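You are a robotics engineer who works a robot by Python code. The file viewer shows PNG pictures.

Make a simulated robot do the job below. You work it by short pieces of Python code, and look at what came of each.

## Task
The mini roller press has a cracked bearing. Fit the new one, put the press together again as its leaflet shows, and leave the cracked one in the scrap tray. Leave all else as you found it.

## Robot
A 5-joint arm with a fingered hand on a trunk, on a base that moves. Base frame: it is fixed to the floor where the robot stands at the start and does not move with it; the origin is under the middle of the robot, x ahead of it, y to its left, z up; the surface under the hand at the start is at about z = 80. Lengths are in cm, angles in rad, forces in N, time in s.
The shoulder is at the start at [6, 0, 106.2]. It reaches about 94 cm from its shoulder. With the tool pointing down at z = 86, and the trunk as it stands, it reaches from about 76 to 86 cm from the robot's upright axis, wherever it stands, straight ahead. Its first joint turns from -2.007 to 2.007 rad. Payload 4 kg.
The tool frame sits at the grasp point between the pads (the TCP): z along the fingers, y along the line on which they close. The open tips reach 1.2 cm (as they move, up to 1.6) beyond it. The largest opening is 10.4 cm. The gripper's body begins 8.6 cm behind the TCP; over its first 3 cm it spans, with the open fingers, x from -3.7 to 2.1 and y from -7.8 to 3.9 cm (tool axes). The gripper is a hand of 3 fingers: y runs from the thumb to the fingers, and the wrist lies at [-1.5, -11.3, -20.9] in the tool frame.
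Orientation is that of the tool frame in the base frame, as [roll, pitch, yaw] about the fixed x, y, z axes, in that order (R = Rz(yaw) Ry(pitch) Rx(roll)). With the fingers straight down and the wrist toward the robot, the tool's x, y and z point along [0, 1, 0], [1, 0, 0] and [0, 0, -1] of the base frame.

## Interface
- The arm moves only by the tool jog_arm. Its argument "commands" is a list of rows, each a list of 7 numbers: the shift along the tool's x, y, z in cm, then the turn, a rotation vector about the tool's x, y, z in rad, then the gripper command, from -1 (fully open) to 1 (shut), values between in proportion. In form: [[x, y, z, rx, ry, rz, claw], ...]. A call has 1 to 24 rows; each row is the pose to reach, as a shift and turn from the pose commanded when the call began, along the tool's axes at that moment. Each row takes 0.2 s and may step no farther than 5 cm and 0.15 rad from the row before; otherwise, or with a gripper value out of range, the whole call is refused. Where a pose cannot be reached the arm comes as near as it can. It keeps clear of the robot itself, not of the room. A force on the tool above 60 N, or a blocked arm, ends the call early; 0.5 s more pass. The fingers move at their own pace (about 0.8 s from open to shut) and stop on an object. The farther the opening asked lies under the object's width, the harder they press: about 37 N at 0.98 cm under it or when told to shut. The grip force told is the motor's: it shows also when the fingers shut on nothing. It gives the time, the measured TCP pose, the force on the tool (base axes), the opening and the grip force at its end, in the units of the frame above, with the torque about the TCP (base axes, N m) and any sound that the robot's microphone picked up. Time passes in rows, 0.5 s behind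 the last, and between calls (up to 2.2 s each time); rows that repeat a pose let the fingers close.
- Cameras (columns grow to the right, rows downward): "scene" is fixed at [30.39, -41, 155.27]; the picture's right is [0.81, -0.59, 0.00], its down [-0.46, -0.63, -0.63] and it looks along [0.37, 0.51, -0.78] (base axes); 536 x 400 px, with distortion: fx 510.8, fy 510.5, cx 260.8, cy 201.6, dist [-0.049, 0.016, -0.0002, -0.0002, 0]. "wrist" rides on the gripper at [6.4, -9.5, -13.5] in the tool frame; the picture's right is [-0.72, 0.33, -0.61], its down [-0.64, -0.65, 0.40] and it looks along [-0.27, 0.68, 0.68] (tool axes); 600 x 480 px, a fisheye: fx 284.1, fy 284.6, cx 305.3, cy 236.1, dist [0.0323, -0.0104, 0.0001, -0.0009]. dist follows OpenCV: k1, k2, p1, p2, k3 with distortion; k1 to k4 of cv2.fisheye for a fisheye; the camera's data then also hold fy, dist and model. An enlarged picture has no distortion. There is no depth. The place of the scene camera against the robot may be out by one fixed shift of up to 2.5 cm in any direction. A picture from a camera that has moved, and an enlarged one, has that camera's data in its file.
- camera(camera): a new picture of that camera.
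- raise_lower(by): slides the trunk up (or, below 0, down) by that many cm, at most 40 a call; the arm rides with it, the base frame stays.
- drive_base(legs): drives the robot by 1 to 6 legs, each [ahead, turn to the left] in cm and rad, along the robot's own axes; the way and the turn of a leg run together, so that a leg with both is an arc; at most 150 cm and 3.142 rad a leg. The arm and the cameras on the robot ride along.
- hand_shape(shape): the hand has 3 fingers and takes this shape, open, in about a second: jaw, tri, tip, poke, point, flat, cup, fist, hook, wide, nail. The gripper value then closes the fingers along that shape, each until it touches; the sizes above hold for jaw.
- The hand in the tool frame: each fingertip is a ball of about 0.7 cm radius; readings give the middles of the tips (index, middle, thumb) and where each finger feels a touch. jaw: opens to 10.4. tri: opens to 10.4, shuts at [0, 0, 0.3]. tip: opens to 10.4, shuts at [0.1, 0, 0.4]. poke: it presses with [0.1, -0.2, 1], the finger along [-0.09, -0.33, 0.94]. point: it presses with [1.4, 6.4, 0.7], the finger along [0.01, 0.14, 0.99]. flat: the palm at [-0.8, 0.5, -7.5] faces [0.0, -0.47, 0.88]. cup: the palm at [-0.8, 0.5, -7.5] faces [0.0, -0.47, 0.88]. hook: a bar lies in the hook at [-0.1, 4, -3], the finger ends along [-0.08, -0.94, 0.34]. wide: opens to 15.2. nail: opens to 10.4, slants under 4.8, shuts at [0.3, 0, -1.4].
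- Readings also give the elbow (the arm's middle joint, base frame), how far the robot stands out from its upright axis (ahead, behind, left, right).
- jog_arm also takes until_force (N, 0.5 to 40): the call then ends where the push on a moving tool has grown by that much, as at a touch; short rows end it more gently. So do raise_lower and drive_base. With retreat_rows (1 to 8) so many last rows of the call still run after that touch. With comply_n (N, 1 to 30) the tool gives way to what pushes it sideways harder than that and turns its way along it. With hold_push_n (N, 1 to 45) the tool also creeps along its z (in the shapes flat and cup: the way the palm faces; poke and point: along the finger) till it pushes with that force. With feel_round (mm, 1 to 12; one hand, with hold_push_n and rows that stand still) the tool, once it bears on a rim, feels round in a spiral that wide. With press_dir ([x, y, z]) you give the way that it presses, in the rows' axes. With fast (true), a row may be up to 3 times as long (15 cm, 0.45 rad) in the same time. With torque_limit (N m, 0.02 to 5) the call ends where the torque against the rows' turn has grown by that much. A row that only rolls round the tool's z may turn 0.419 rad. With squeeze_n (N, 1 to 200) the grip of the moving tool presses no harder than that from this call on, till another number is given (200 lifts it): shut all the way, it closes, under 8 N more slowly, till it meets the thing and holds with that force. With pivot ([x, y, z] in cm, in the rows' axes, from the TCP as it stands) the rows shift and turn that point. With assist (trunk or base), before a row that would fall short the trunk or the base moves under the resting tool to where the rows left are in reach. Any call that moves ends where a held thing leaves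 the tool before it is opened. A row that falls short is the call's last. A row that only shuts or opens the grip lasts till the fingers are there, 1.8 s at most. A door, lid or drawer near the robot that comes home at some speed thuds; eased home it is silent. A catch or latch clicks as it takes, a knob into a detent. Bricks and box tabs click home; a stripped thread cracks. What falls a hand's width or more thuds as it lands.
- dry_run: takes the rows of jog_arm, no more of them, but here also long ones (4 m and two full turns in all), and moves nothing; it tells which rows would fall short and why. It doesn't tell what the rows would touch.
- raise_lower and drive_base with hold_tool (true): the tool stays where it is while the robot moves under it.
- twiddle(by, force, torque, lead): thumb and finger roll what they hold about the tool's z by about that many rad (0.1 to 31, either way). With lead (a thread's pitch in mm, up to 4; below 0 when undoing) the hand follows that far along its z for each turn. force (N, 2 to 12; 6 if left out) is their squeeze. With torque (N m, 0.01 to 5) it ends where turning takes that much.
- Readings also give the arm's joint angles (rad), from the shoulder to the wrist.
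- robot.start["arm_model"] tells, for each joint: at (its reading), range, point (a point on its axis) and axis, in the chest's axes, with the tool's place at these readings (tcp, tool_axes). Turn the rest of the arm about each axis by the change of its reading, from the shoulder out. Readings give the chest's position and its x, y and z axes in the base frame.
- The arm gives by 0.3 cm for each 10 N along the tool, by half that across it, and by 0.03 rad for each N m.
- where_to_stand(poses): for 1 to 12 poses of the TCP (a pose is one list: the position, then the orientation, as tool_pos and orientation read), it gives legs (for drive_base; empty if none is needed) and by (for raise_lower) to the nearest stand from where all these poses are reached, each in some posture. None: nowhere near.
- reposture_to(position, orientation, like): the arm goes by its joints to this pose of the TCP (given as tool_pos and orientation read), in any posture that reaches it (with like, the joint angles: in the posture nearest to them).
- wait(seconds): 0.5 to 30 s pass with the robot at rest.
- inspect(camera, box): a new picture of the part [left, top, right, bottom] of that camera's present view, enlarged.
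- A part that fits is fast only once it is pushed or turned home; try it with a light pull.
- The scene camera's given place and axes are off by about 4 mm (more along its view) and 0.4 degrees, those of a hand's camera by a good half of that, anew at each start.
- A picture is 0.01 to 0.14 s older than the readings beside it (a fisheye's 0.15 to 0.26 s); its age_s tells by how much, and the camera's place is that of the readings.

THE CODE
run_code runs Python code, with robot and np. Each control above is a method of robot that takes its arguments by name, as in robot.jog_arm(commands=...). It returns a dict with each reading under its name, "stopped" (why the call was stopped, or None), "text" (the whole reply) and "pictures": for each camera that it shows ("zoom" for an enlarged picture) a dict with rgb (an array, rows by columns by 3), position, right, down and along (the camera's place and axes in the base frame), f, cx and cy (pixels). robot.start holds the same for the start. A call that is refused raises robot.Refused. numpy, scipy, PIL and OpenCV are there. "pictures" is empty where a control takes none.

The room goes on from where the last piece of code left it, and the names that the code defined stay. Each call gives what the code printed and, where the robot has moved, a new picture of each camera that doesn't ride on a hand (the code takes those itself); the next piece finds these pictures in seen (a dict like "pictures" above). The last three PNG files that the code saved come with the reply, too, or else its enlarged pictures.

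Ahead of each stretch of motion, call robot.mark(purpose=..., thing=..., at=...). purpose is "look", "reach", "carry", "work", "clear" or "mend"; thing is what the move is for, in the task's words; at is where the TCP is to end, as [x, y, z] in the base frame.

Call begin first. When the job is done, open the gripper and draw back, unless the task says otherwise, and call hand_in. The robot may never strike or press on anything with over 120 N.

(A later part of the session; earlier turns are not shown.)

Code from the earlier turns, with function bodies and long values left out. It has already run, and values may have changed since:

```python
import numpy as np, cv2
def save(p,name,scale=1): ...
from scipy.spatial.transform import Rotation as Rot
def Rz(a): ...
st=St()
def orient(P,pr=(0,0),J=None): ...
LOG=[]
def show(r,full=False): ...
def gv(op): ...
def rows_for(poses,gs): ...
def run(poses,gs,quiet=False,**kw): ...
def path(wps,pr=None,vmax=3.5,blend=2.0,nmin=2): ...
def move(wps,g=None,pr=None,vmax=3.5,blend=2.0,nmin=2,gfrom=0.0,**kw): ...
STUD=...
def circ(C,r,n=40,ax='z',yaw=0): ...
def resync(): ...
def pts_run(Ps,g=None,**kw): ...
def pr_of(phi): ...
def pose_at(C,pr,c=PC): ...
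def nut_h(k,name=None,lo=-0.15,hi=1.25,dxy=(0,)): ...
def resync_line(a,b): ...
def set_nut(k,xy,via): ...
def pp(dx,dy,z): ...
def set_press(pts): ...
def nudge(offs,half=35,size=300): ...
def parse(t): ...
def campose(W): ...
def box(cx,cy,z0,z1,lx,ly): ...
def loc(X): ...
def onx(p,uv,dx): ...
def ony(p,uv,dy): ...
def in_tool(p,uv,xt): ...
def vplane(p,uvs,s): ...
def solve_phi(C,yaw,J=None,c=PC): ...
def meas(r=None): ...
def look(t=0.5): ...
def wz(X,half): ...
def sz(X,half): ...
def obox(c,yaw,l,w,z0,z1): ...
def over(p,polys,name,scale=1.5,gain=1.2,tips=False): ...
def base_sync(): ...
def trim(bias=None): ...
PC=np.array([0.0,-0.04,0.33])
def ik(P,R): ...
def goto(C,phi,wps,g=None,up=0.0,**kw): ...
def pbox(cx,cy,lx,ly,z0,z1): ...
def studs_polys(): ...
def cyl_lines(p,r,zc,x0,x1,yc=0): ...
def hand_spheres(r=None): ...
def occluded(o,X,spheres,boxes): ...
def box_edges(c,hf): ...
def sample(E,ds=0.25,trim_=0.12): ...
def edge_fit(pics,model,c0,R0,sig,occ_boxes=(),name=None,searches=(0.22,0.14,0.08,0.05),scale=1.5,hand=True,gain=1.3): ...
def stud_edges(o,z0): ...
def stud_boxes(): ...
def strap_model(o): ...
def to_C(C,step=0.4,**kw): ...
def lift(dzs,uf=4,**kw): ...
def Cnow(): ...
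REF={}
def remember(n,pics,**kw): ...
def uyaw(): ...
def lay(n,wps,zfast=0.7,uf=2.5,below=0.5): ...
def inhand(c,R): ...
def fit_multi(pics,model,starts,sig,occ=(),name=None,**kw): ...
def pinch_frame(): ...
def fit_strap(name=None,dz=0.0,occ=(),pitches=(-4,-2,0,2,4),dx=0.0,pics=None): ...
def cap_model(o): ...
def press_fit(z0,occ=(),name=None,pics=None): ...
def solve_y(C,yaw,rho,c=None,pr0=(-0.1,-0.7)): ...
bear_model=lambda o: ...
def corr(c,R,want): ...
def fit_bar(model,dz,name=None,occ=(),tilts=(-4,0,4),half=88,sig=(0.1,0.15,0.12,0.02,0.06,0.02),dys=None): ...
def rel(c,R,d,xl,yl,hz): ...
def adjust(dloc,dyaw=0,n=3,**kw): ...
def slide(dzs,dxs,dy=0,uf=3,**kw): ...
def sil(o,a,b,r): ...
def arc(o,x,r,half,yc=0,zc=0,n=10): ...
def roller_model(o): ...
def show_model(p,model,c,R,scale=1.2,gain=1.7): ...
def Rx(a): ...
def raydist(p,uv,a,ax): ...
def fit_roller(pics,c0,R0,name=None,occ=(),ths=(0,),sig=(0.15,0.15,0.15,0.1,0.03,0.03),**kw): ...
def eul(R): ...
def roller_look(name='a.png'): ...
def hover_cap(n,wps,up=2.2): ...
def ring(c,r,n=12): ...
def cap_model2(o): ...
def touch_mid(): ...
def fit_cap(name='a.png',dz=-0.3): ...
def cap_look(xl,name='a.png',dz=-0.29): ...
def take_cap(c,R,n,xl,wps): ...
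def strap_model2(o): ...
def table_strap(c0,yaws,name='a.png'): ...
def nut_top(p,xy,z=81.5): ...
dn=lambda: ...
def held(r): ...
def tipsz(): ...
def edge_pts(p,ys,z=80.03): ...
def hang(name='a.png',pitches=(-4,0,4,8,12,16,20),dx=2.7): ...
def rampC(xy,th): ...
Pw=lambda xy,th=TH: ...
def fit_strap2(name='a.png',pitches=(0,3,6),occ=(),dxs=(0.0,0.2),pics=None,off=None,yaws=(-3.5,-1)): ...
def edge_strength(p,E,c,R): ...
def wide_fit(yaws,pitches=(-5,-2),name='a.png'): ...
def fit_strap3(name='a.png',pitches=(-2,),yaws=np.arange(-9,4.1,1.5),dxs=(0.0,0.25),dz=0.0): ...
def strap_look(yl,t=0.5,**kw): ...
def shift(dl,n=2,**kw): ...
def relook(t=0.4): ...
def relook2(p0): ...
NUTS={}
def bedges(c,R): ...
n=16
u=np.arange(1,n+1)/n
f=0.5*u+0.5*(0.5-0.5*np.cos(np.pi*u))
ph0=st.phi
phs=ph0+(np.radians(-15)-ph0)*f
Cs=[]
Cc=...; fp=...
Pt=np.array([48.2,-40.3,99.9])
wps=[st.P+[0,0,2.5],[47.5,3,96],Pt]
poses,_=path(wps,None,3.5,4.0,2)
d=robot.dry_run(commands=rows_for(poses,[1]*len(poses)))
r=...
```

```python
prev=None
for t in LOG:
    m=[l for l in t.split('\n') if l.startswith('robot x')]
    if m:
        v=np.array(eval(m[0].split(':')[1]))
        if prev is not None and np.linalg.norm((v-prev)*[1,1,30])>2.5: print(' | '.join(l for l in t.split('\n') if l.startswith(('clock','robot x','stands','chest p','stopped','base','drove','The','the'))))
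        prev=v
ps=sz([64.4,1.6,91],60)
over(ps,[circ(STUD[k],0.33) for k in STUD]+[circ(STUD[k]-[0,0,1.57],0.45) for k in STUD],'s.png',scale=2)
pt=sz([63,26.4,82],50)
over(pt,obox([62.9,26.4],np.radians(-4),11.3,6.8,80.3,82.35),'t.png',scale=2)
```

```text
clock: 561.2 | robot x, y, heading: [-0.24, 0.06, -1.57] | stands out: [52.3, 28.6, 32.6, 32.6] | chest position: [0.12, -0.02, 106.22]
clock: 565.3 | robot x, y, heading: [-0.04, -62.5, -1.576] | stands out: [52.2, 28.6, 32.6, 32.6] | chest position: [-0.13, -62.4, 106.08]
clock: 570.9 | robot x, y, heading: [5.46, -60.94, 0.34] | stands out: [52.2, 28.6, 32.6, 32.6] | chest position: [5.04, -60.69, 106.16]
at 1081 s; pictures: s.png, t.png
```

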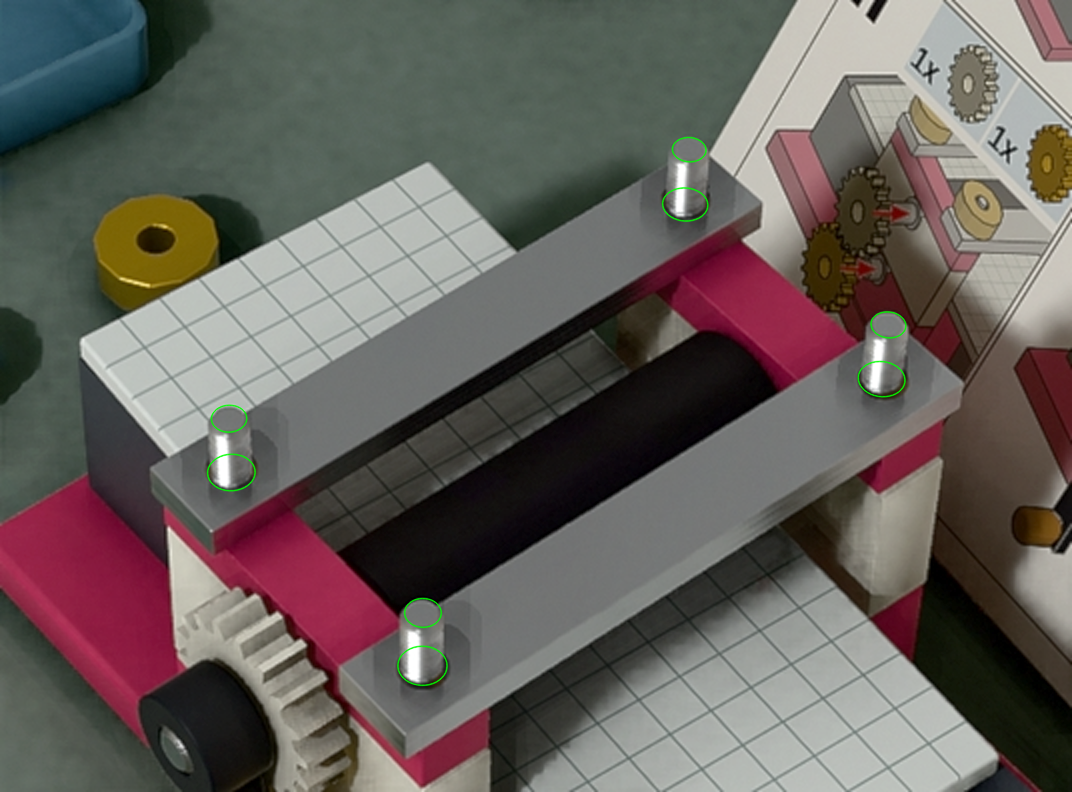

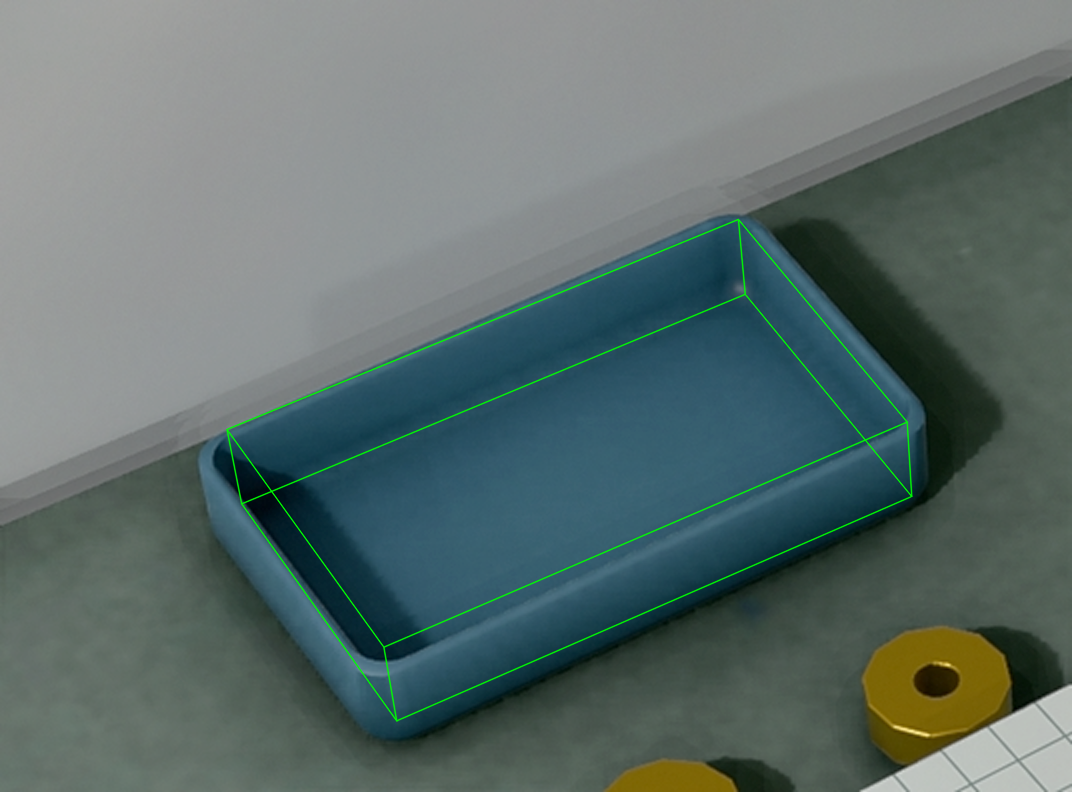

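```python
REF['studs_bare']=ps
robot.mark(purpose='carry',thing='cracked bearing',at=[62.8,26.1,83.5])
r=robot.drive_base(legs=[[-5.5,0],[0,-1.9085],[-61.5,0],[0,1.5708]]); show(r); print(r['text'].split('robot x')[1]); base_sync(); print(held(r))
```

```text
clock: 1093.2 | tool_pos: [46.58, 3.42, 99.6] | orientation: [-3.141, -0.205, 1.363] | contact_force: [-0.1, 0.1, -0.8] | wrist_torque: [0.0, -0.02, 0.0] | finger_gap: 7.57 | finger_force: 8.3 | fingertips: [[-0.03, 4.14, 0.46], [-0.87, -0.19, -5.92], [0.21, -4.7, 0.43]] | touch: [[-0.02, 3.92, 0.39], -, [0.17, -4.14, 0.22]]
, y, heading: [-1.05, -1.42, 0.002]
stands out: [53.1, 28.6, 32.6, 32.6]
chest position: [-0.71, -1.47, 106.18]
chest axes: [[1.0, -0.0006, 0.0003], [0.0006, 1.0, -0.0002], [-0.0003, 0.0002, 1.0]]
base [ -0.71  -1.47 106.18] -0.034377463582554155 J [ 5.29  -1.474] tool [46.619  3.446 99.656] rot err [ 0.001 -0.    -0.002]
True
at 1093 s; pictures: scene
```

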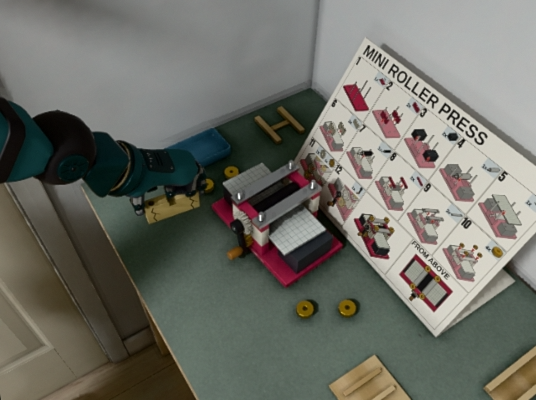

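```python
Ct=np.array([62.8,26.05,83.15]); ph=np.radians(-13)
Pt,Rt=pose_at(Ct,pr_of(ph),PC); print(ik(Pt,Rt)[:2],np.degrees(np.arctan2(Rt[1,1],Rt[0,1])))
robot.mark(purpose='carry',thing='cracked bearing',at=[float(a) for a in Pt])
r=goto(Ct,ph,[Pt+[-0.8,-1.0,11]],up=3.0,blend=5,until_force=None) if False else goto(Ct,ph,[Pt+[-0.3,-0.4,10]],up=3.0,blend=5)
look(); c,R=fit_bar(bear_model,-0.9,None,half=115,tilts=(-12,-6,0,6,12))
TRAY=obox([62.8,26.15],np.radians(-4),11.3,7.0,80.3,82.35)
pw=wz([62.8,26.1,82],130); over(pw,TRAY+bedges(c,R),'w.png',scale=1.5)
ps=sz([62.8,26.1,84],50); over(ps,TRAY+bedges(c,R),'s.png',scale=1.5); print(c)
```

```text
(array([-0.408,  0.748,  1.693,  0.035,  0.286]), np.float64(0.0026927847691881556)) 10.320469654117431
clock: 1096.4 | tool_pos: [62.64, 26.12, 86.46] | orientation: [-3.14, -0.178, 1.749] | contact_force: [-0.2, 0.1, -1.0] | wrist_torque: [0.0, 0.02, 0.0] | finger_gap: 7.35 | finger_force: 9.2 | fingertips: [[-0.03, 4.14, 0.46], [-0.87, -0.19, -5.92], [0.06, -4.69, 0.31]] | touch: [[0.06, 3.94, 0.41], -, [0.13, -4.11, 0.3]] | joints allow a turn about the tool's z of: [0.0, 0.0]
est-cmd [-0.105  0.108 -0.01 ] [ 0.003  0.002 -0.002]
fit shift [-0.001  0.018  0.034] turn deg [-0.357 -0.909  1.281] n 101 mad 0.004 sd [0.024 0.04  0.072] [0.79  0.251 0.247]
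in hand [-0.092 -0.067 -0.861] [-0.289  5.091  1.298] clock 1096.9
[62.613 26.238 85.279]
at 1097 s; pictures: scene, w.png, s.png
```

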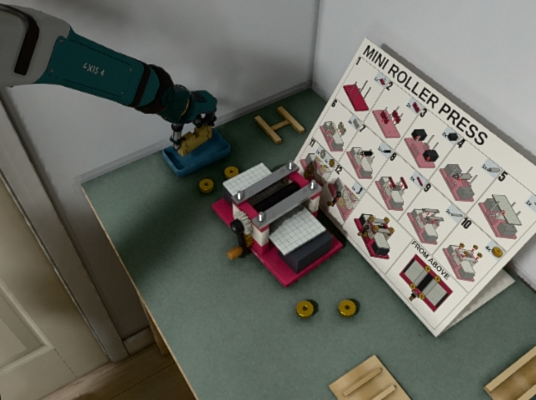

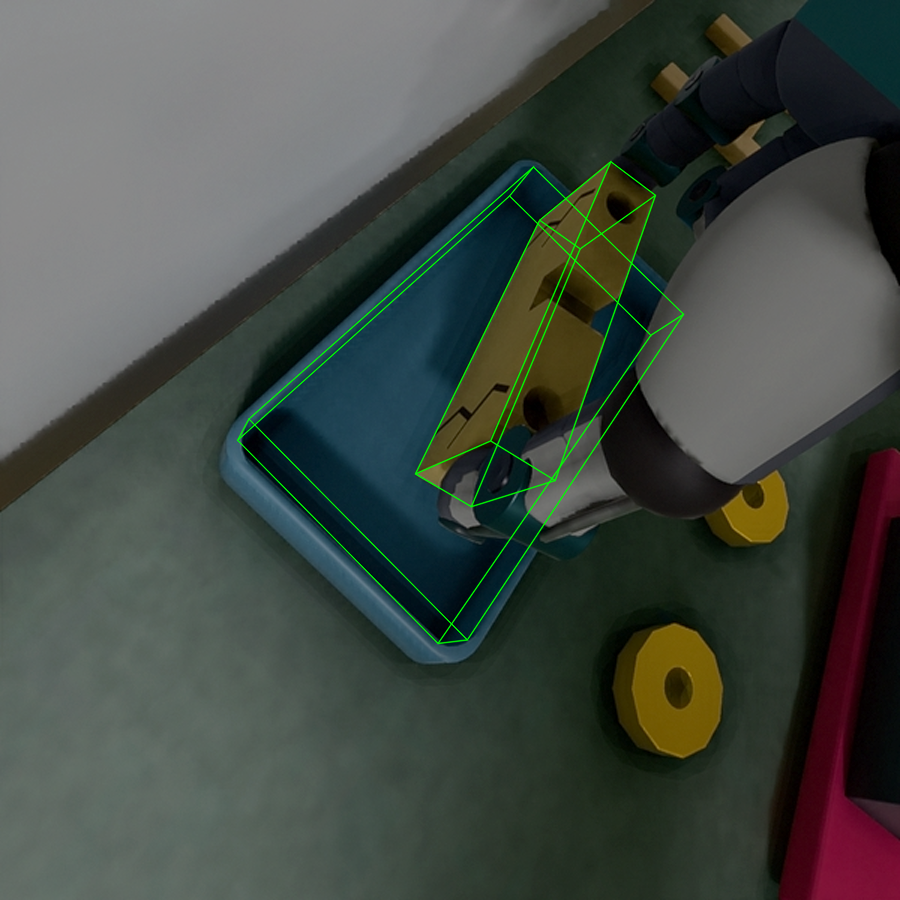

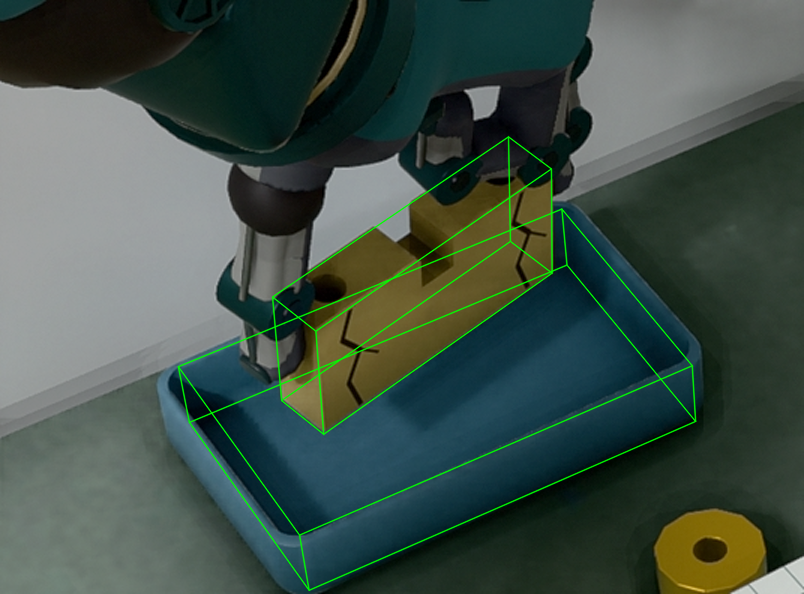

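```python
a=st.P.copy(); zs=[0.5,1.0,1.5,2.0,2.4,2.6,2.75,2.9,3.02,3.14,3.26,3.38,3.5]
Ps=[a+[0.35*min(1,z/1.5),-0.15*min(1,z/1.5),-z] for z in zs]
r=pts_run(Ps,until_force=2)
if r['stopped']: resync_line(Ps[3],Ps[-1])
tipsz(); print(st.P,Cnow())
ps=sz([62.8,26.1,82.5],45); save(ps,'s.png',2)
```

```text
clock: 1099.3 | tool_pos: [63.06, 25.98, 83.73] | orientation: [-3.141, -0.177, 1.747] | contact_force: [-0.4, -0.5, 0.3] | wrist_torque: [0.0, -0.05, 0.03] | finger_gap: 7.3 | finger_force: 8.9 | fingertips: [[-0.03, 4.14, 0.46], [-0.87, -0.19, -5.92], [0.06, -4.69, 0.31]] | touch: [[0.03, 3.82, 0.35], -, [0.1, -4.15, 0.27]] | joints allow a turn about the tool's z of: [0.0, 0.0] | stopped in row 9: the force on the tool changed by as much as was asked; the commanded pose now lies on the row's line, as far along as the tool got
tips [[67.17, 26.75, 83.25], [58.47, 25.26, 83.42]]
touch [[66.85, 26.73, 83.37], [59.0, 25.38, 83.46]]
[63.2   25.851 83.711] [63.15  25.9   83.386]
at 1099 s; pictures: scene, s.png
```

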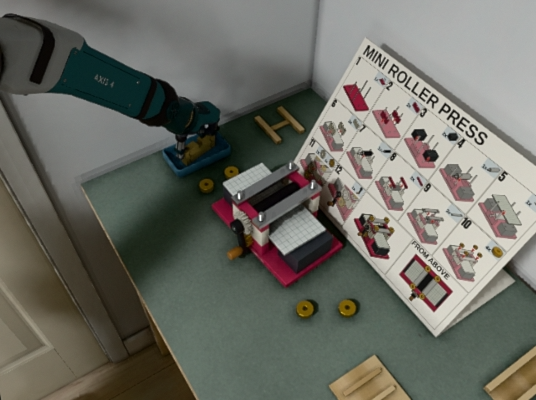

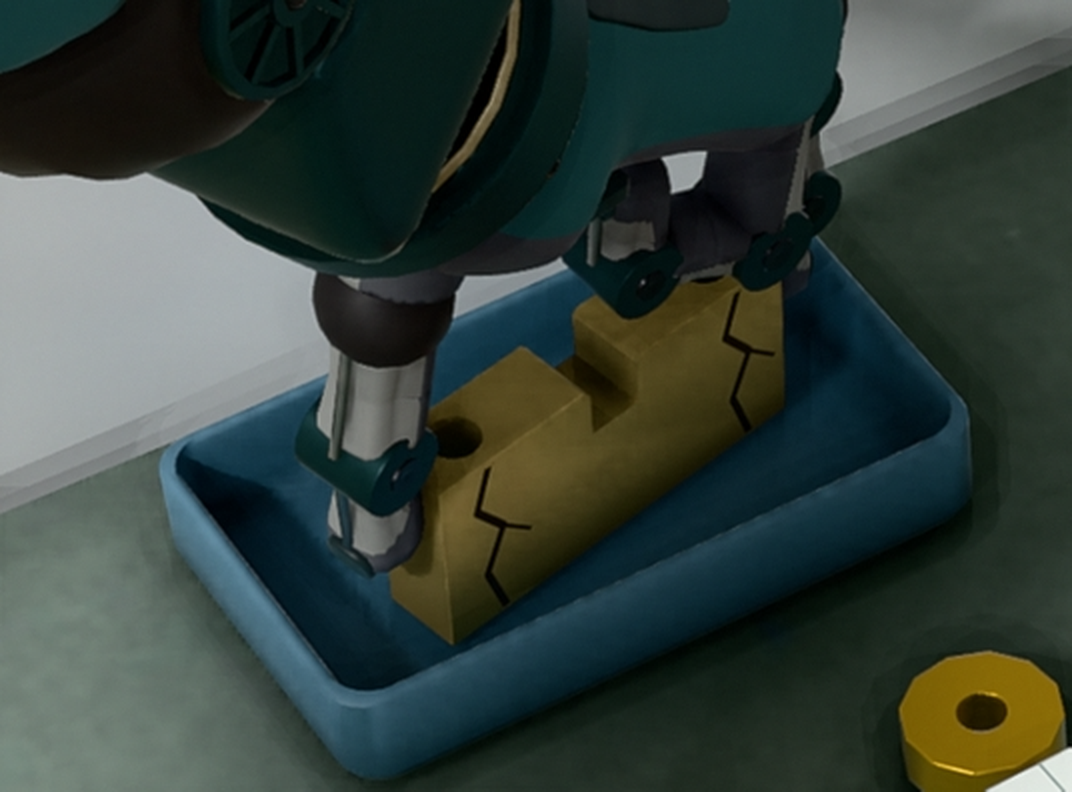

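```python
robot.mark(purpose='clear',thing='cracked bearing',at=[63.1,25.9,88])
r=pts_run([st.P]*2,g=gv(9.3)); print(held(r))
if r['finger_force']<1 and r['finger_gap']>8.5:
    N=NUTS['FL']; PN=np.array([N[0]+0.05,N[1],84.0])
    robot.mark(purpose='reach',thing='brass nut',at=[float(PN[0]),float(PN[1]),81.3])
    r=move([st.P+[0,0,4.0],PN+[0,0,3.5],PN],g=gv(4.2),pr=(0,0),gfrom=0.35,blend=2.0,vmax=2.2); st.phi=0
    look(); pw=wz(N,70); over(pw,[circ(N,1.38),circ(N,0.42)],'w.png',tips=True)
    ps=sz([63,22,82.5],60); save(ps,'s.png',2)
```

```text
clock: 1100.6 | tool_pos: [63.06, 25.99, 83.7] | orientation: [-3.14, -0.177, 1.747] | contact_force: [0.6, -0.6, 0.0] | mean force: [-0.02, 0.16, 0.38] | wrist_torque: [0.01, -0.04, 0.0] | finger_gap: 9.51 | finger_force: 0.1 | fingertips: [[-0.03, 5.39, 0.37], [-0.84, -0.41, -4.78], [0.01, -5.51, 0.38]] | joints allow a turn about the tool's z of: [0.0, 0.0]
False
clock: 1103.2 | tool_pos: [65.4, 17.3, 83.9] | orientation: [-3.137, -0.001, 1.846] | contact_force: [0.2, -0.4, 0.0] | wrist_torque: [0.0, -0.05, 0.02] | finger_gap: 4.23 | finger_force: 0.0 | fingertips: [[-0.01, 2.8, 0.38], [-0.9, -0.4, -4.71], [0.04, -2.88, 0.34]] | joints allow a turn about the tool's z of: [0.0, 0.0]
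est-cmd [ 0.009  0.027 -0.066] [ 0.001  0.005 -0.004]
at 1104 s; pictures: scene, w.png, s.png
```

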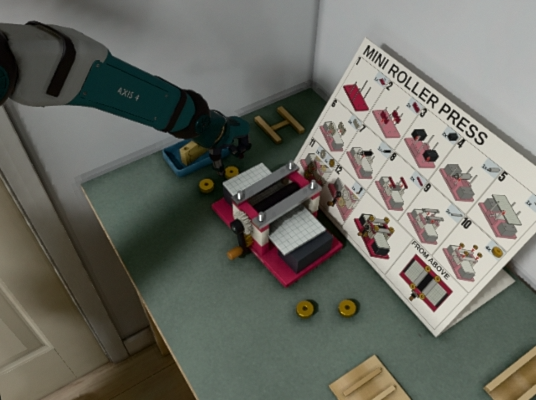

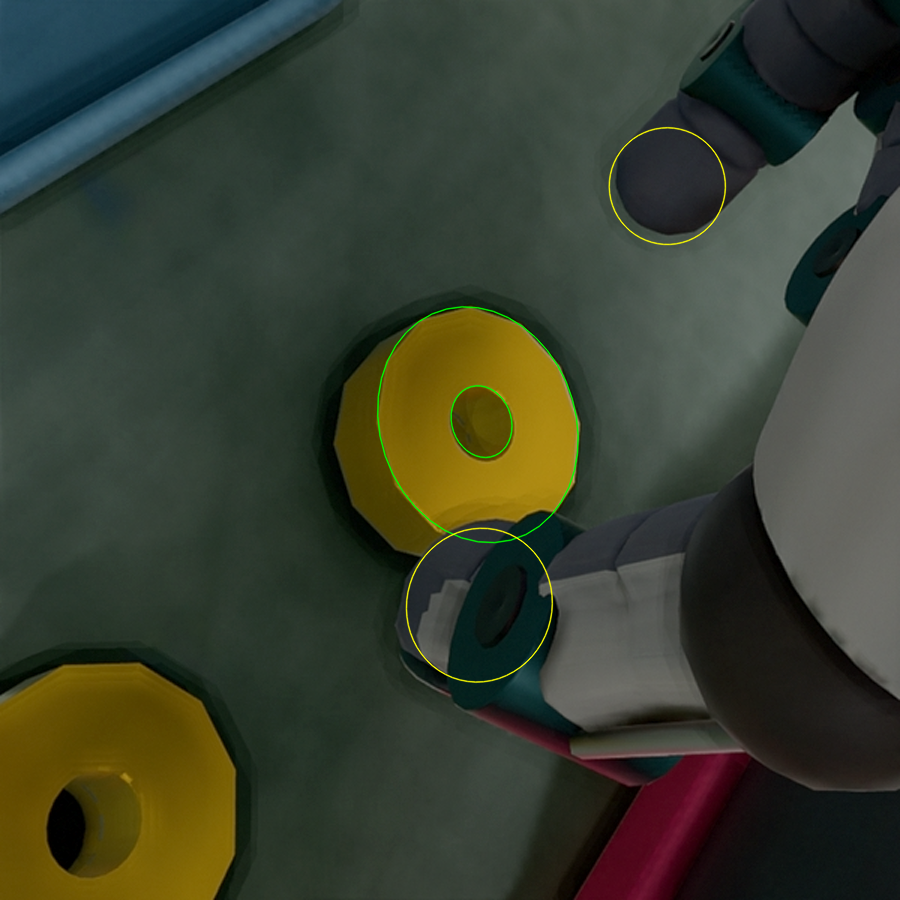

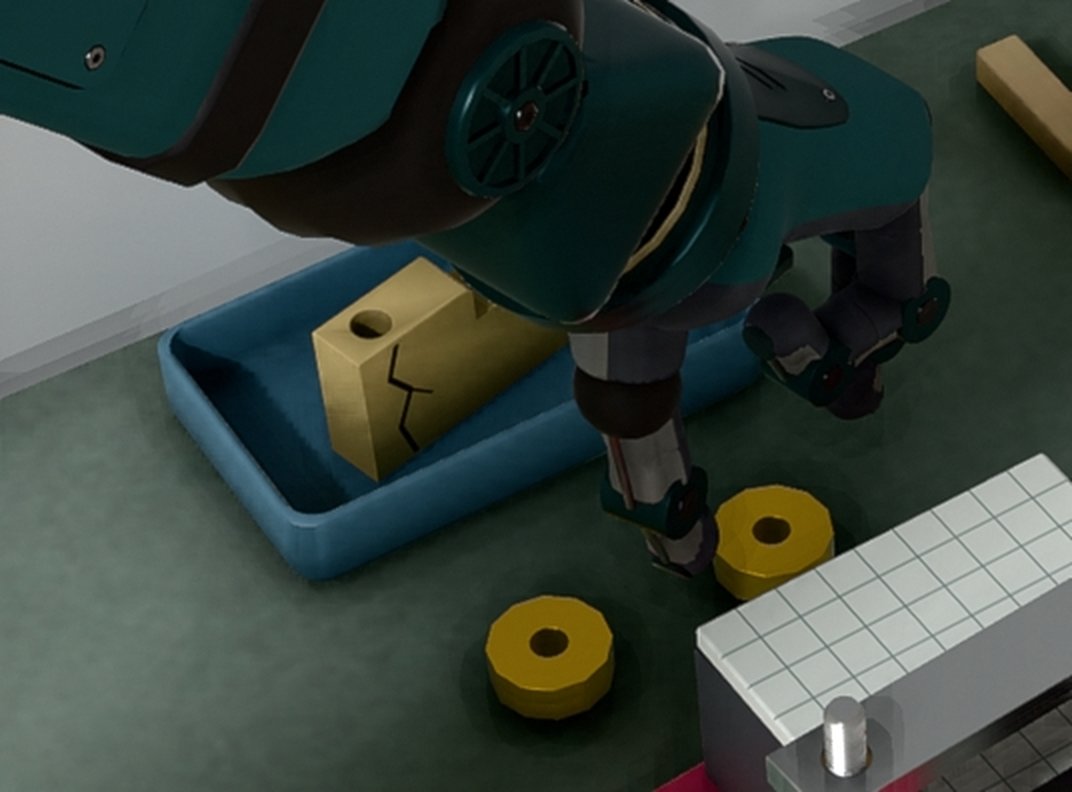

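```python
def nut_model(o,R_=1.40,hb=1.15):
    E=ring([0,0,0],R_,12)+ring([0,0,0],0.43,12)
    for p_,q_ in ring([0,0,-hb],R_,12):
        m=(p_+q_)/2; n_=np.r_[m[:2],0]
        if np.dot(o-m,n_)>0.15*np.linalg.norm(o-m)*R_: E.append((p_,q_))
    return E,[]
def fit_nut(c0,name=None,half=70,sig=(0.1,0.1,0.06,0.04,0.04,0.1),pics=None):
    pics=pics or [wz(c0,half)]
    return fit_multi(pics,nut_model,[(np.array(c0,float),Rz(np.radians(a))) for a in (0,6,12,18,24)],sig,hand_spheres(),name=name,scale=1.5,searches=(0.2,0.14,0.1,0.06,0.05))
c,R=fit_nut(N,'n.png',sig=(0.1,0.1,0.03,0.005,0.005,0.1)); print(c,np.degrees(Rot.from_matrix(R).as_rotvec()),inhand(c,R))
```

```text
Traceback (most recent call last):
  File "code206", line 10, in <module>
    c,R=fit_nut(N,'n.png',sig=(0.1,0.1,0.03,0.005,0.005,0.1)); print(c,np.degrees(Rot.from_matrix(R).as_rotvec()),inhand(c,R))
        ~~~~~~~^^^^^^^^^^^^^^^^^^^^^^^^^^^^^^^^^^^^^^^^^^^^^^
  File "code206", line 9, in fit_nut
    return fit_multi(pics,nut_model,[(np.array(c0,float),Rz(np.radians(a))) for a in (0,6,12,18,24)],sig,hand_spheres(),name=name,scale=1.5,searches=(0.2,0.14,0.1,0.06,0.05))
  File "code80", line 7, in fit_multi
    with contextlib.redirect_stdout(buf): c,R=edge_fit(pics,model,c0,R0,sig,occ,**kw)
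                                              ~~~~~~~~^^^^^^^^^^^^^^^^^^^^^^^^^^^^^^^
  File "code74", line 17, in occluded
    for c,R,hf in boxes:
        ^^^^^^
ValueError: not enough values to unpack (expected 3, got 2)
at 1104 s; pictures: 1226_zoom.png
```

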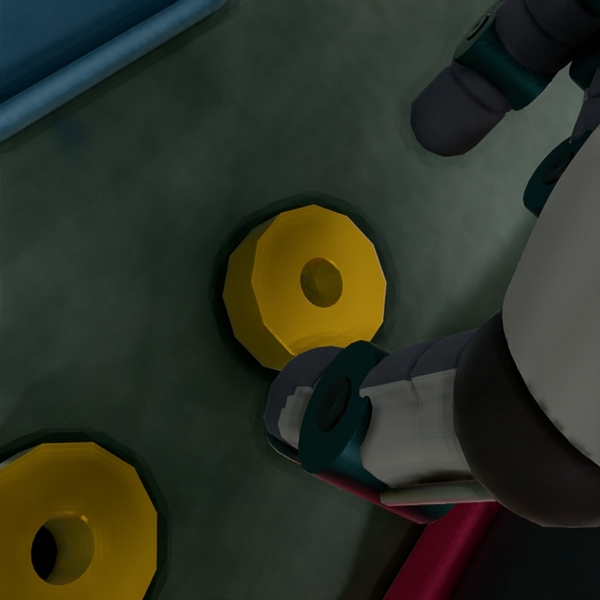

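```python
def fit_nut(c0,name=None,half=70,sig=(0.1,0.1,0.06,0.04,0.04,0.1),pics=None):
    pics=pics or [wz(c0,half)]
    return fit_multi(pics,nut_model,[(np.array(c0,float),Rz(np.radians(a))) for a in (0,6,12,18,24)],sig,(),name=name,scale=1.5,searches=(0.2,0.14,0.1,0.06,0.05))
c,R=fit_nut(N,'n.png',sig=(0.1,0.1,0.03,0.005,0.005,0.1)); print(c,np.degrees(Rot.from_matrix(R).as_rotvec()),inhand(c,R))
for t in LOG:
    if 'fingers rolled' in t: print(' | '.join(l for l in t.split('\n') if not l.startswith(('joint angles','elbow','trunk travel','robot x','stands out','chest ','shape','orient','wrist_t','joints allow'))))
```

```text
fit shift [-0.014 -0.03   0.   ] turn deg [-0.006 -0.01  -1.164] n 30 mad 0.008 sd [0.026 0.02  0.029] [0.285 0.282 3.257]
[65.324 17.244 81.5  ] [-0.005 -0.011  4.836] (array([ 0.038, -0.042, -2.103]), array([ 0.002, -0.013, 79.087]))
clock: 15.5 | tool_pos: [70.7, -1.51, 91.89] | contact_force: [-0.5, 0.9, 0.0] | mean force: [-0.94, 0.82, 0.1] | finger_gap: 2.48 | finger_force: 7.7 | fingertips: [[0.01, 1.72, 0.35], [-0.98, -0.27, -5.95], [0.12, -2.08, 0.27]] | touch: [[-0.04, 1.21, 0.4], -, [-0.09, -1.62, 0.35]] | fingers rolled: 0.0 | strokes: 0 | stopped: the wrist has no room to roll
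clock: 20.5 | tool_pos: [70.69, -1.55, 91.89] | contact_force: [-0.4, 0.4, 0.7] | finger_gap: 2.92 | finger_force: 0.0 | fingertips: [[0.8, 1.98, 0.37], [-0.83, -0.29, -5.09], [-0.71, -2.35, 0.32]] | fingers rolled: -1.03 | strokes: 2 | stopped: it turns too hard, or the strokes slip, at about 0.19 N m
clock: 40.4 | tool_pos: [70.56, -1.4, 91.94] | contact_force: [0.0, 0.2, 0.2] | mean force: [0.41, -0.18, 0.01] | finger_gap: 2.54 | finger_force: 5.1 | fingertips: [[0.03, 1.57, 0.41], [-0.87, -0.38, -5.59], [0.06, -2.11, 0.25]] | touch: [[-0.06, 1.21, 0.43], -, [0.11, -1.6, 0.35]] | fingers rolled: 0.0 | strokes: 0 | stopped: the wrist has no room to roll
clock: 68.1 | tool_pos: [70.53, -1.42, 91.92] | contact_force: [-0.4, 0.0, 0.0] | finger_gap: 3.11 | finger_force: 0.1 | fingertips: [[0.19, 1.96, 0.42], [-0.92, -0.31, -5.05], [-0.14, -2.28, 0.19]] | fingers rolled: -6.231 | strokes: 12
clock: 93.8 | tool_pos: [70.63, -1.5, 92.17] | contact_force: [-0.4, -0.4, -0.6] | mean force: [0.35, -0.05, 0.04] | finger_gap: 3.49 | finger_force: 0.0 | fingertips: [[0.13, 2.19, 0.45], [-0.81, -0.3, -4.93], [-0.09, -2.61, 0.18]] | fingers rolled: -6.231 | strokes: 11
clock: 121.0 | tool_pos: [70.63, -1.41, 92.21] | contact_force: [-0.4, -0.1, -0.4] | mean force: [-0.8, 0.26, 0.15] | finger_gap: 3.28 | finger_force: 0.0 | fingertips: [[0.17, 2.18, 0.36], [-0.76, -0.29, -4.81], [-0.04, -2.43, 0.33]] | fingers rolled: -6.248 | strokes: 12
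clock: 146.2 | tool_pos: [70.64, -1.55, 92.41] | contact_force: [0.1, -0.8, -0.6] | mean force: [-0.91, 0.42, 0.31] | finger_gap: 3.42 | finger_force: 0.0 | fingertips: [[0.21, 2.29, 0.36], [-0.78, -0.14, -4.54], [-0.11, -2.6, 0.32]] | fingers rolled: -6.283 | strokes: 11
clock: 198.7 | tool_pos: [59.5, -1.39, 91.89] | contact_force: [-1.6, -0.3, -0.9] | mean force: [0.08, 0.25, 0.15] | finger_gap: 3.01 | finger_force: 0.1 | fingertips: [[0.0, 2.07, 0.36], [-0.81, -0.29, -5.15], [0.0, -2.3, 0.26]] | fingers rolled: -6.283 | strokes: 12
clock: 225.8 | tool_pos: [59.28, -1.39, 92.11] | contact_force: [-0.4, 0.9, 0.4] | mean force: [-1.42, -0.26, 0.12] | finger_gap: 2.95 | finger_force: 0.1 | fingertips: [[0.0, 2.1, 0.33], [-0.9, -0.26, -4.86], [0.02, -2.44, 0.28]] | fingers rolled: -5.969 | strokes: 12
clock: 253.0 | tool_pos: [59.29, -1.36, 92.28] | contact_force: [-0.2, -0.9, 0.0] | mean force: [-0.84, -0.18, 0.04] | finger_gap: 2.82 | finger_force: 0.0 | fingertips: [[0.0, 2.1, 0.39], [-0.81, -0.37, -5.06], [-0.02, -2.44, 0.34]] | fingers rolled: -5.986 | strokes: 12
clock: 268.0 | tool_pos: [59.29, -1.36, 92.28] | contact_force: [0.0, 0.0, 0.7] | mean force: [-0.2, 0.3, 0.24] | finger_gap: 3.21 | finger_force: 0.1 | fingertips: [[0.04, 2.13, 0.41], [-0.94, -0.32, -5.01], [-0.08, -2.45, 0.22]] | fingers rolled: -2.985 | strokes: 6
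clock: 293.0 | tool_pos: [59.52, 4.34, 91.99] | contact_force: [1.1, -0.5, -0.1] | mean force: [-0.22, -0.19, 0.08] | finger_gap: 3.36 | finger_force: 0.1 | fingertips: [[-0.04, 2.15, 0.44], [-0.9, -0.36, -5.11], [-0.07, -2.57, 0.31]] | fingers rolled: -0.576 | strokes: 4
clock: 337.5 | tool_pos: [58.86, 4.4, 92.04] | contact_force: [-0.1, 0.0, -0.8] | mean force: [0.22, -0.02, -0.13] | finger_gap: 2.84 | finger_force: 0.0 | fingertips: [[0.24, 2.04, 0.42], [-0.83, -0.27, -4.85], [-0.11, -2.39, 0.3]] | fingers rolled: -5.952 | strokes: 11
clock: 362.7 | tool_pos: [58.9, 4.38, 92.13] | contact_force: [-1.1, 0.1, -0.1] | mean force: [-1.54, -0.11, 0.12] | finger_gap: 2.89 | finger_force: 0.1 | fingertips: [[0.09, 2.09, 0.37], [-0.83, -0.31, -5.06], [0.05, -2.5, 0.38]] | fingers rolled: -5.952 | strokes: 11
clock: 388.0 | tool_pos: [58.83, 4.35, 92.28] | contact_force: [1.3, 0.1, -0.4] | mean force: [0.07, -0.01, 0.09] | finger_gap: 2.76 | finger_force: 0.0 | fingertips: [[0.14, 2.14, 0.42], [-0.86, -0.31, -4.97], [0.03, -2.49, 0.24]] | fingers rolled: -5.986 | strokes: 11
clock: 398.8 | tool_pos: [58.9, 4.42, 92.32] | contact_force: [0.0, 0.3, -0.8] | mean force: [-0.72, -0.05, 0.04] | finger_gap: 2.77 | finger_force: 0.0 | fingertips: [[0.46, 2.03, 0.46], [-0.72, -0.38, -4.96], [-0.42, -2.37, 0.27]] | fingers rolled: -2.199 | strokes: 4 | stopped: it turns too hard, or the strokes slip, at about 0.16 N m
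clock: 412.8 | tool_pos: [58.82, 4.46, 92.43] | contact_force: [0.7, -0.2, -0.7] | finger_gap: 2.83 | finger_force: 0.1 | fingertips: [[-0.07, 2.26, 0.41], [-0.93, -0.32, -5.17], [-0.08, -2.55, 0.4]] | fingers rolled: -2.217 | strokes: 5
clock: 464.9 | tool_pos: [70.23, 4.69, 91.92] | contact_force: [0.3, 0.2, 0.9] | mean force: [-0.65, 0.53, 0.27] | finger_gap: 2.39 | finger_force: 0.2 | fingertips: [[-0.06, 1.86, 0.5], [-0.86, -0.32, -4.9], [0.02, -2.58, 0.42]] | fingers rolled: -5.986 | strokes: 12
clock: 490.7 | tool_pos: [70.15, 4.76, 92.14] | contact_force: [0.5, -0.2, -0.6] | mean force: [-0.3, -0.07, 0.33] | finger_gap: 2.81 | finger_force: 0.1 | fingertips: [[0.06, 2.0, 0.37], [-0.87, -0.34, -4.89], [0.05, -2.58, 0.32]] | fingers rolled: -5.952 | strokes: 11
clock: 515.7 | tool_pos: [70.07, 4.87, 92.1] | contact_force: [-0.1, 0.6, 0.0] | mean force: [-0.75, -0.03, 0.05] | finger_gap: 2.62 | finger_force: 0.0 | fingertips: [[0.15, 2.05, 0.51], [-0.74, -0.23, -4.99], [-0.14, -2.52, 0.26]] | fingers rolled: -5.952 | strokes: 11
clock: 532.3 | tool_pos: [70.1, 4.85, 92.14] | contact_force: [0.5, 0.4, -1.2] | mean force: [-0.87, 0.02, -0.19] | finger_gap: 3.52 | finger_force: 0.0 | fingertips: [[0.1, 2.1, 0.27], [-0.93, -0.35, -5.08], [-0.13, -2.6, 0.31]] | fingers rolled: -3.979 | strokes: 7
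at 1104 s; pictures: n.png
```

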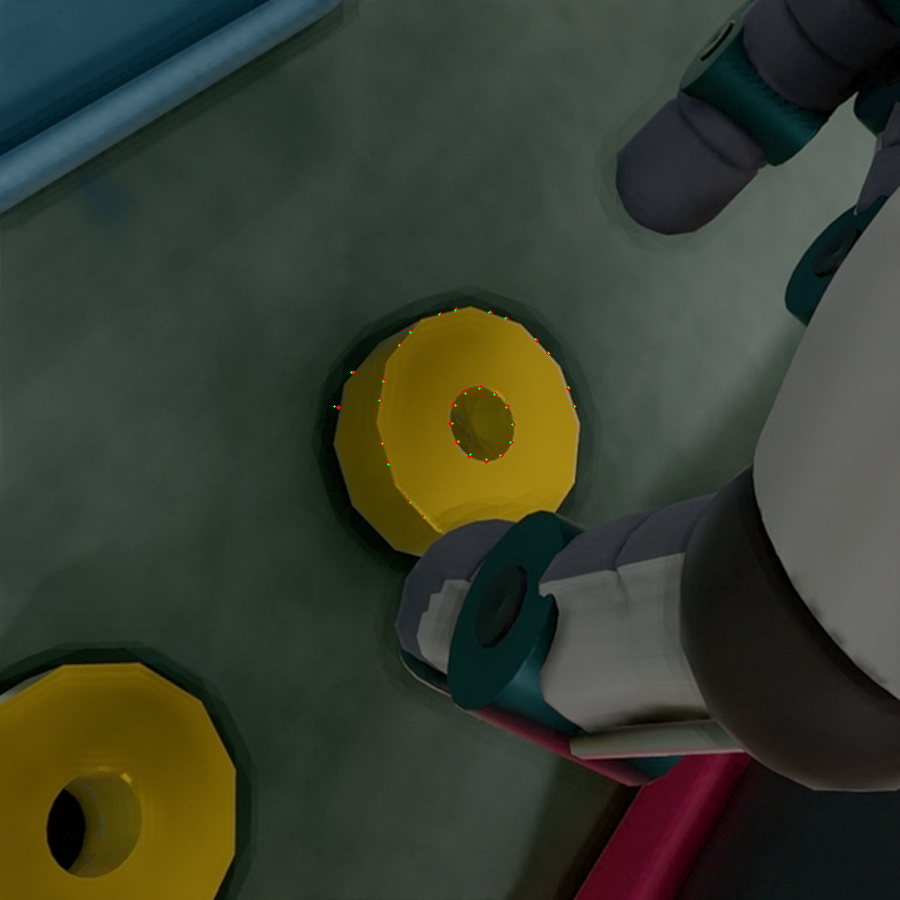

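```python
def take_nut(c,z=81.38):
    Pm,Rm=st.PW; want=np.array(c)+Rm@np.array([0,0.17,0]); Pg=st.P+np.r_[(want-Pm)[:2],0]; Pg[2]=z
    a=st.P.copy(); Ps=[a+(Pg-a)*np.array([min(1,2*t),min(1,2*t),t]) for t in (0.2,0.45,0.7,0.9,1.0)]
    r=pts_run(Ps,g=gv(3.8),until_force=3,quiet=True)
    if r['stopped']: show(r); return False
    r=pts_run([st.P]*3,g=1.0,squeeze_n=8)
    return held(r)
def carry_nut(k,via,zh=94.1):
    S=STUD[k]; Rt=orient(S); Ph=S+Rt@np.array([0,0.2,0]); Ph[2]=zh
    robot.mark(purpose='carry',thing='brass nut',at=[float(Ph[0]),float(Ph[1]),92.4])
    r=move([st.P+[0,0,via[0]]]+via[1:]+[Ph+[0,0,2.2],Ph],blend=3.0,vmax=2.8)
    return held(r)
def look_nut(k):
    look(); Pm,Rm=st.PW; T=np.array(st.last['fingertips'])
    c0=Pm+Rm@np.array([(T[0,0]+T[2,0])/2,(T[0,1]+T[2,1])/2,-0.18])
    c,R=fit_nut(c0,'n.png',half=75); print('nut',c,np.degrees(Rot.from_matrix(R).as_rotvec()),'tool',Rm.T@(c-Pm))
    return c,R
robot.mark(purpose='reach',thing='brass nut',at=[65.45,17.3,81.3])
if take_nut(c):
    if carry_nut('FL',[10,[67.5,11,96.5]]):
        cN,RN=look_nut('FL')
        pw=wz(STUD['FL']+[0,0,0.5],75); over(pw,[circ(STUD['FL'],0.3),circ(STUD['FL']-[0,0,1.57],0.45),circ(cN,1.38)],'w.png')
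        ps=sz(STUD['FL']+[0,0,0.5],30); over(ps,[circ(STUD['FL'],0.3),circ(cN,1.38)],'s.png',scale=1.5)
```

```text
clock: 1107.1 | tool_pos: [65.3, 17.32, 81.34] | orientation: [-3.137, -0.001, 1.846] | contact_force: [-0.6, 0.1, -0.5] | mean force: [0.21, -0.11, 0.17] | wrist_torque: [0.02, -0.01, -0.03] | finger_gap: 2.34 | finger_force: 8.1 | fingertips: [[0.09, 1.65, 0.32], [-0.89, -0.33, -5.5], [0.04, -1.99, 0.27]] | touch: [[0.04, 1.18, 0.5], -, [0.03, -1.38, 0.17]] | joints allow a turn about the tool's z of: [0.0, 0.0]
clock: 1110.1 | tool_pos: [70.16, 4.69, 94.11] | orientation: [-3.14, -0.001, 1.642] | contact_force: [0.1, -0.3, -0.9] | wrist_torque: [0.0, 0.02, 0.03] | finger_gap: 2.17 | finger_force: 8.0 | fingertips: [[0.09, 1.65, 0.32], [-0.83, -0.25, -5.91], [0.01, -1.91, 0.29]] | touch: [[0.0, 1.16, 0.33], -, [-0.05, -1.33, 0.3]] | joints allow a turn about the tool's z of: [0.0, 0.0]
est-cmd [-0.06  -0.075  0.012] [ 0.001  0.003 -0.002]
fit shift [ 0.053 -0.107  0.03 ] turn deg [-0.435 -0.35  -1.643] n 19 mad 0.006 sd [0.043 0.033 0.054] [1.623 1.898 3.847]
nut [70.051  4.586 94.322] [-0.396 -0.394 10.357] tool [-0.049 -0.063 -0.211]
at 1111 s; pictures: scene, n.png, w.png, s.png
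```

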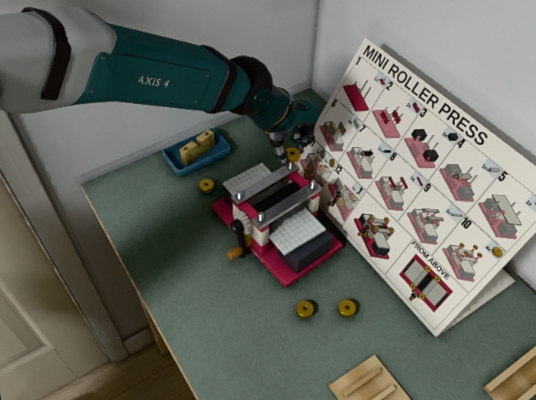

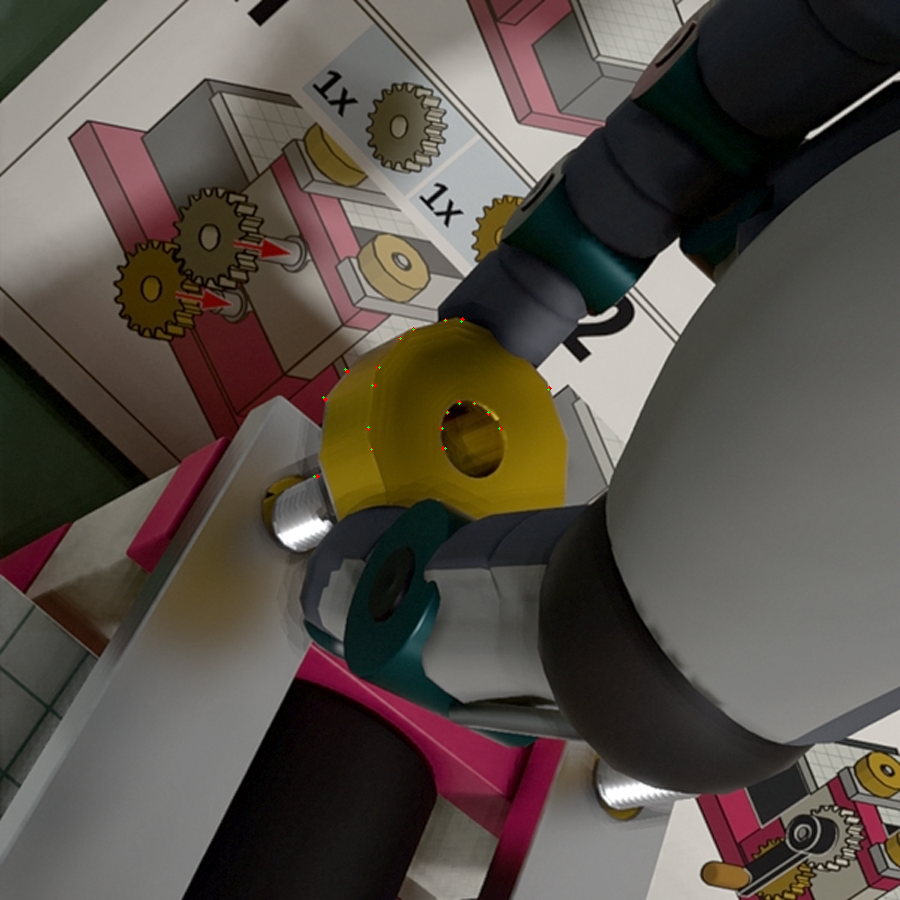

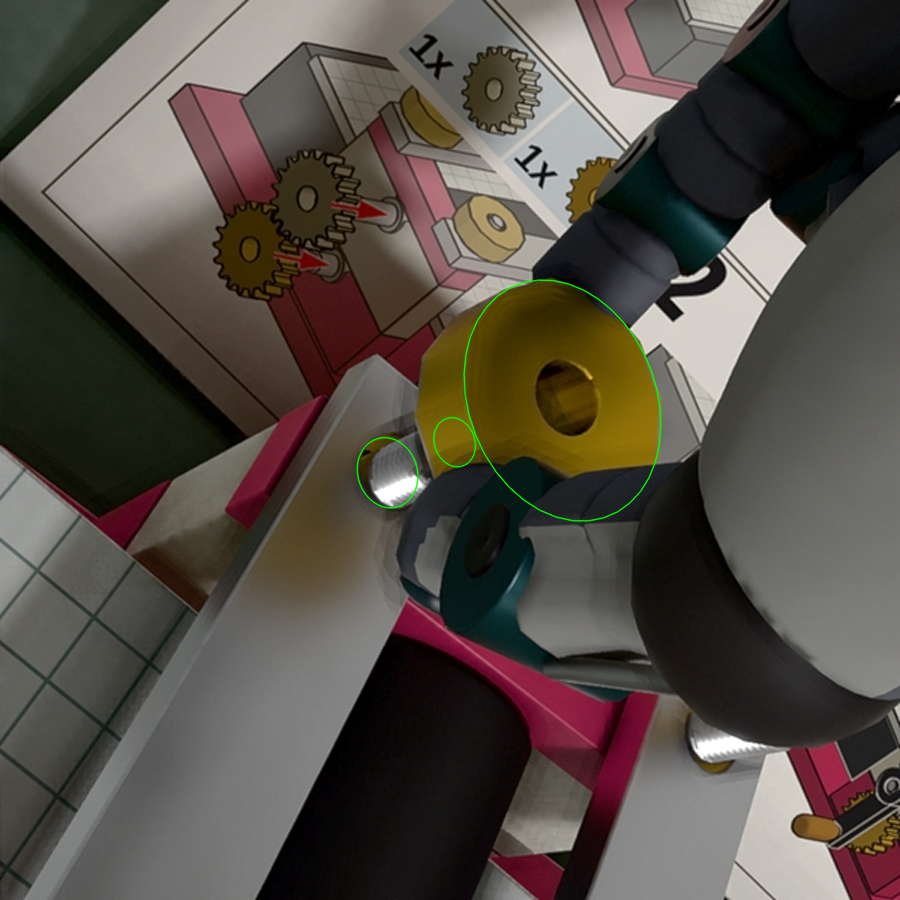

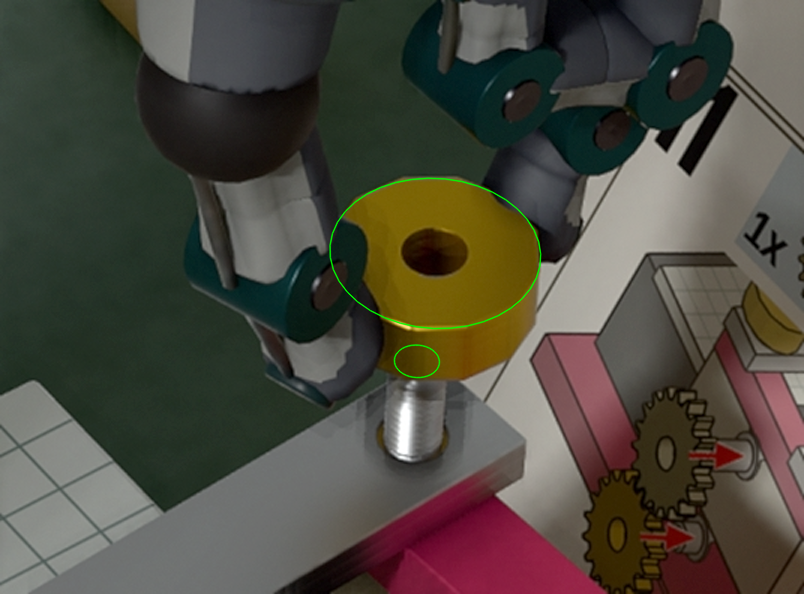

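```python
def lower_nut(k,c,zend=92.0,uf=2):
    d=np.r_[(STUD[k]-c)[:2],0]; a=st.P.copy()
    zs=[0.15,0.3]+list(np.arange(0.45,a[2]-zend+1e-6,0.12))
    Ps=[a+d*min(1,z/0.3)-[0,0,z] for z in zs][:24]
    r=pts_run(Ps,until_force=uf)
    if r['stopped']: resync_line(Ps[1],Ps[-1])
    print('TCP',st.P,'nut top est',c[2]-(a[2]-st.P[2])); return r
r=lower_nut('FL',cN)
print(nut_h('FL','h.png',hi=1.8))
```

```text
clock: 1114.2 | tool_pos: [70.09, 4.87, 92.38] | orientation: [-3.14, -0.002, 1.642] | contact_force: [-0.7, -1.1, 0.3] | wrist_torque: [-0.01, 0.04, -0.01] | finger_gap: 2.23 | finger_force: 8.2 | fingertips: [[0.09, 1.65, 0.32], [-0.83, -0.25, -5.91], [-0.15, -1.98, 0.38]] | touch: [[0.0, 1.23, 0.45], -, [-0.06, -1.38, 0.34]] | joints allow a turn about the tool's z of: [0.0, 0.0] | stopped in row 15: the force on the tool changed by as much as was asked; the commanded pose now lies on the row's line, as far along as the tool got
TCP [70.088  4.827 92.379] nut top est 92.60157312032385
(0.45, 12, 10.45, (0, 0))
at 1114 s; pictures: scene, h.png
```

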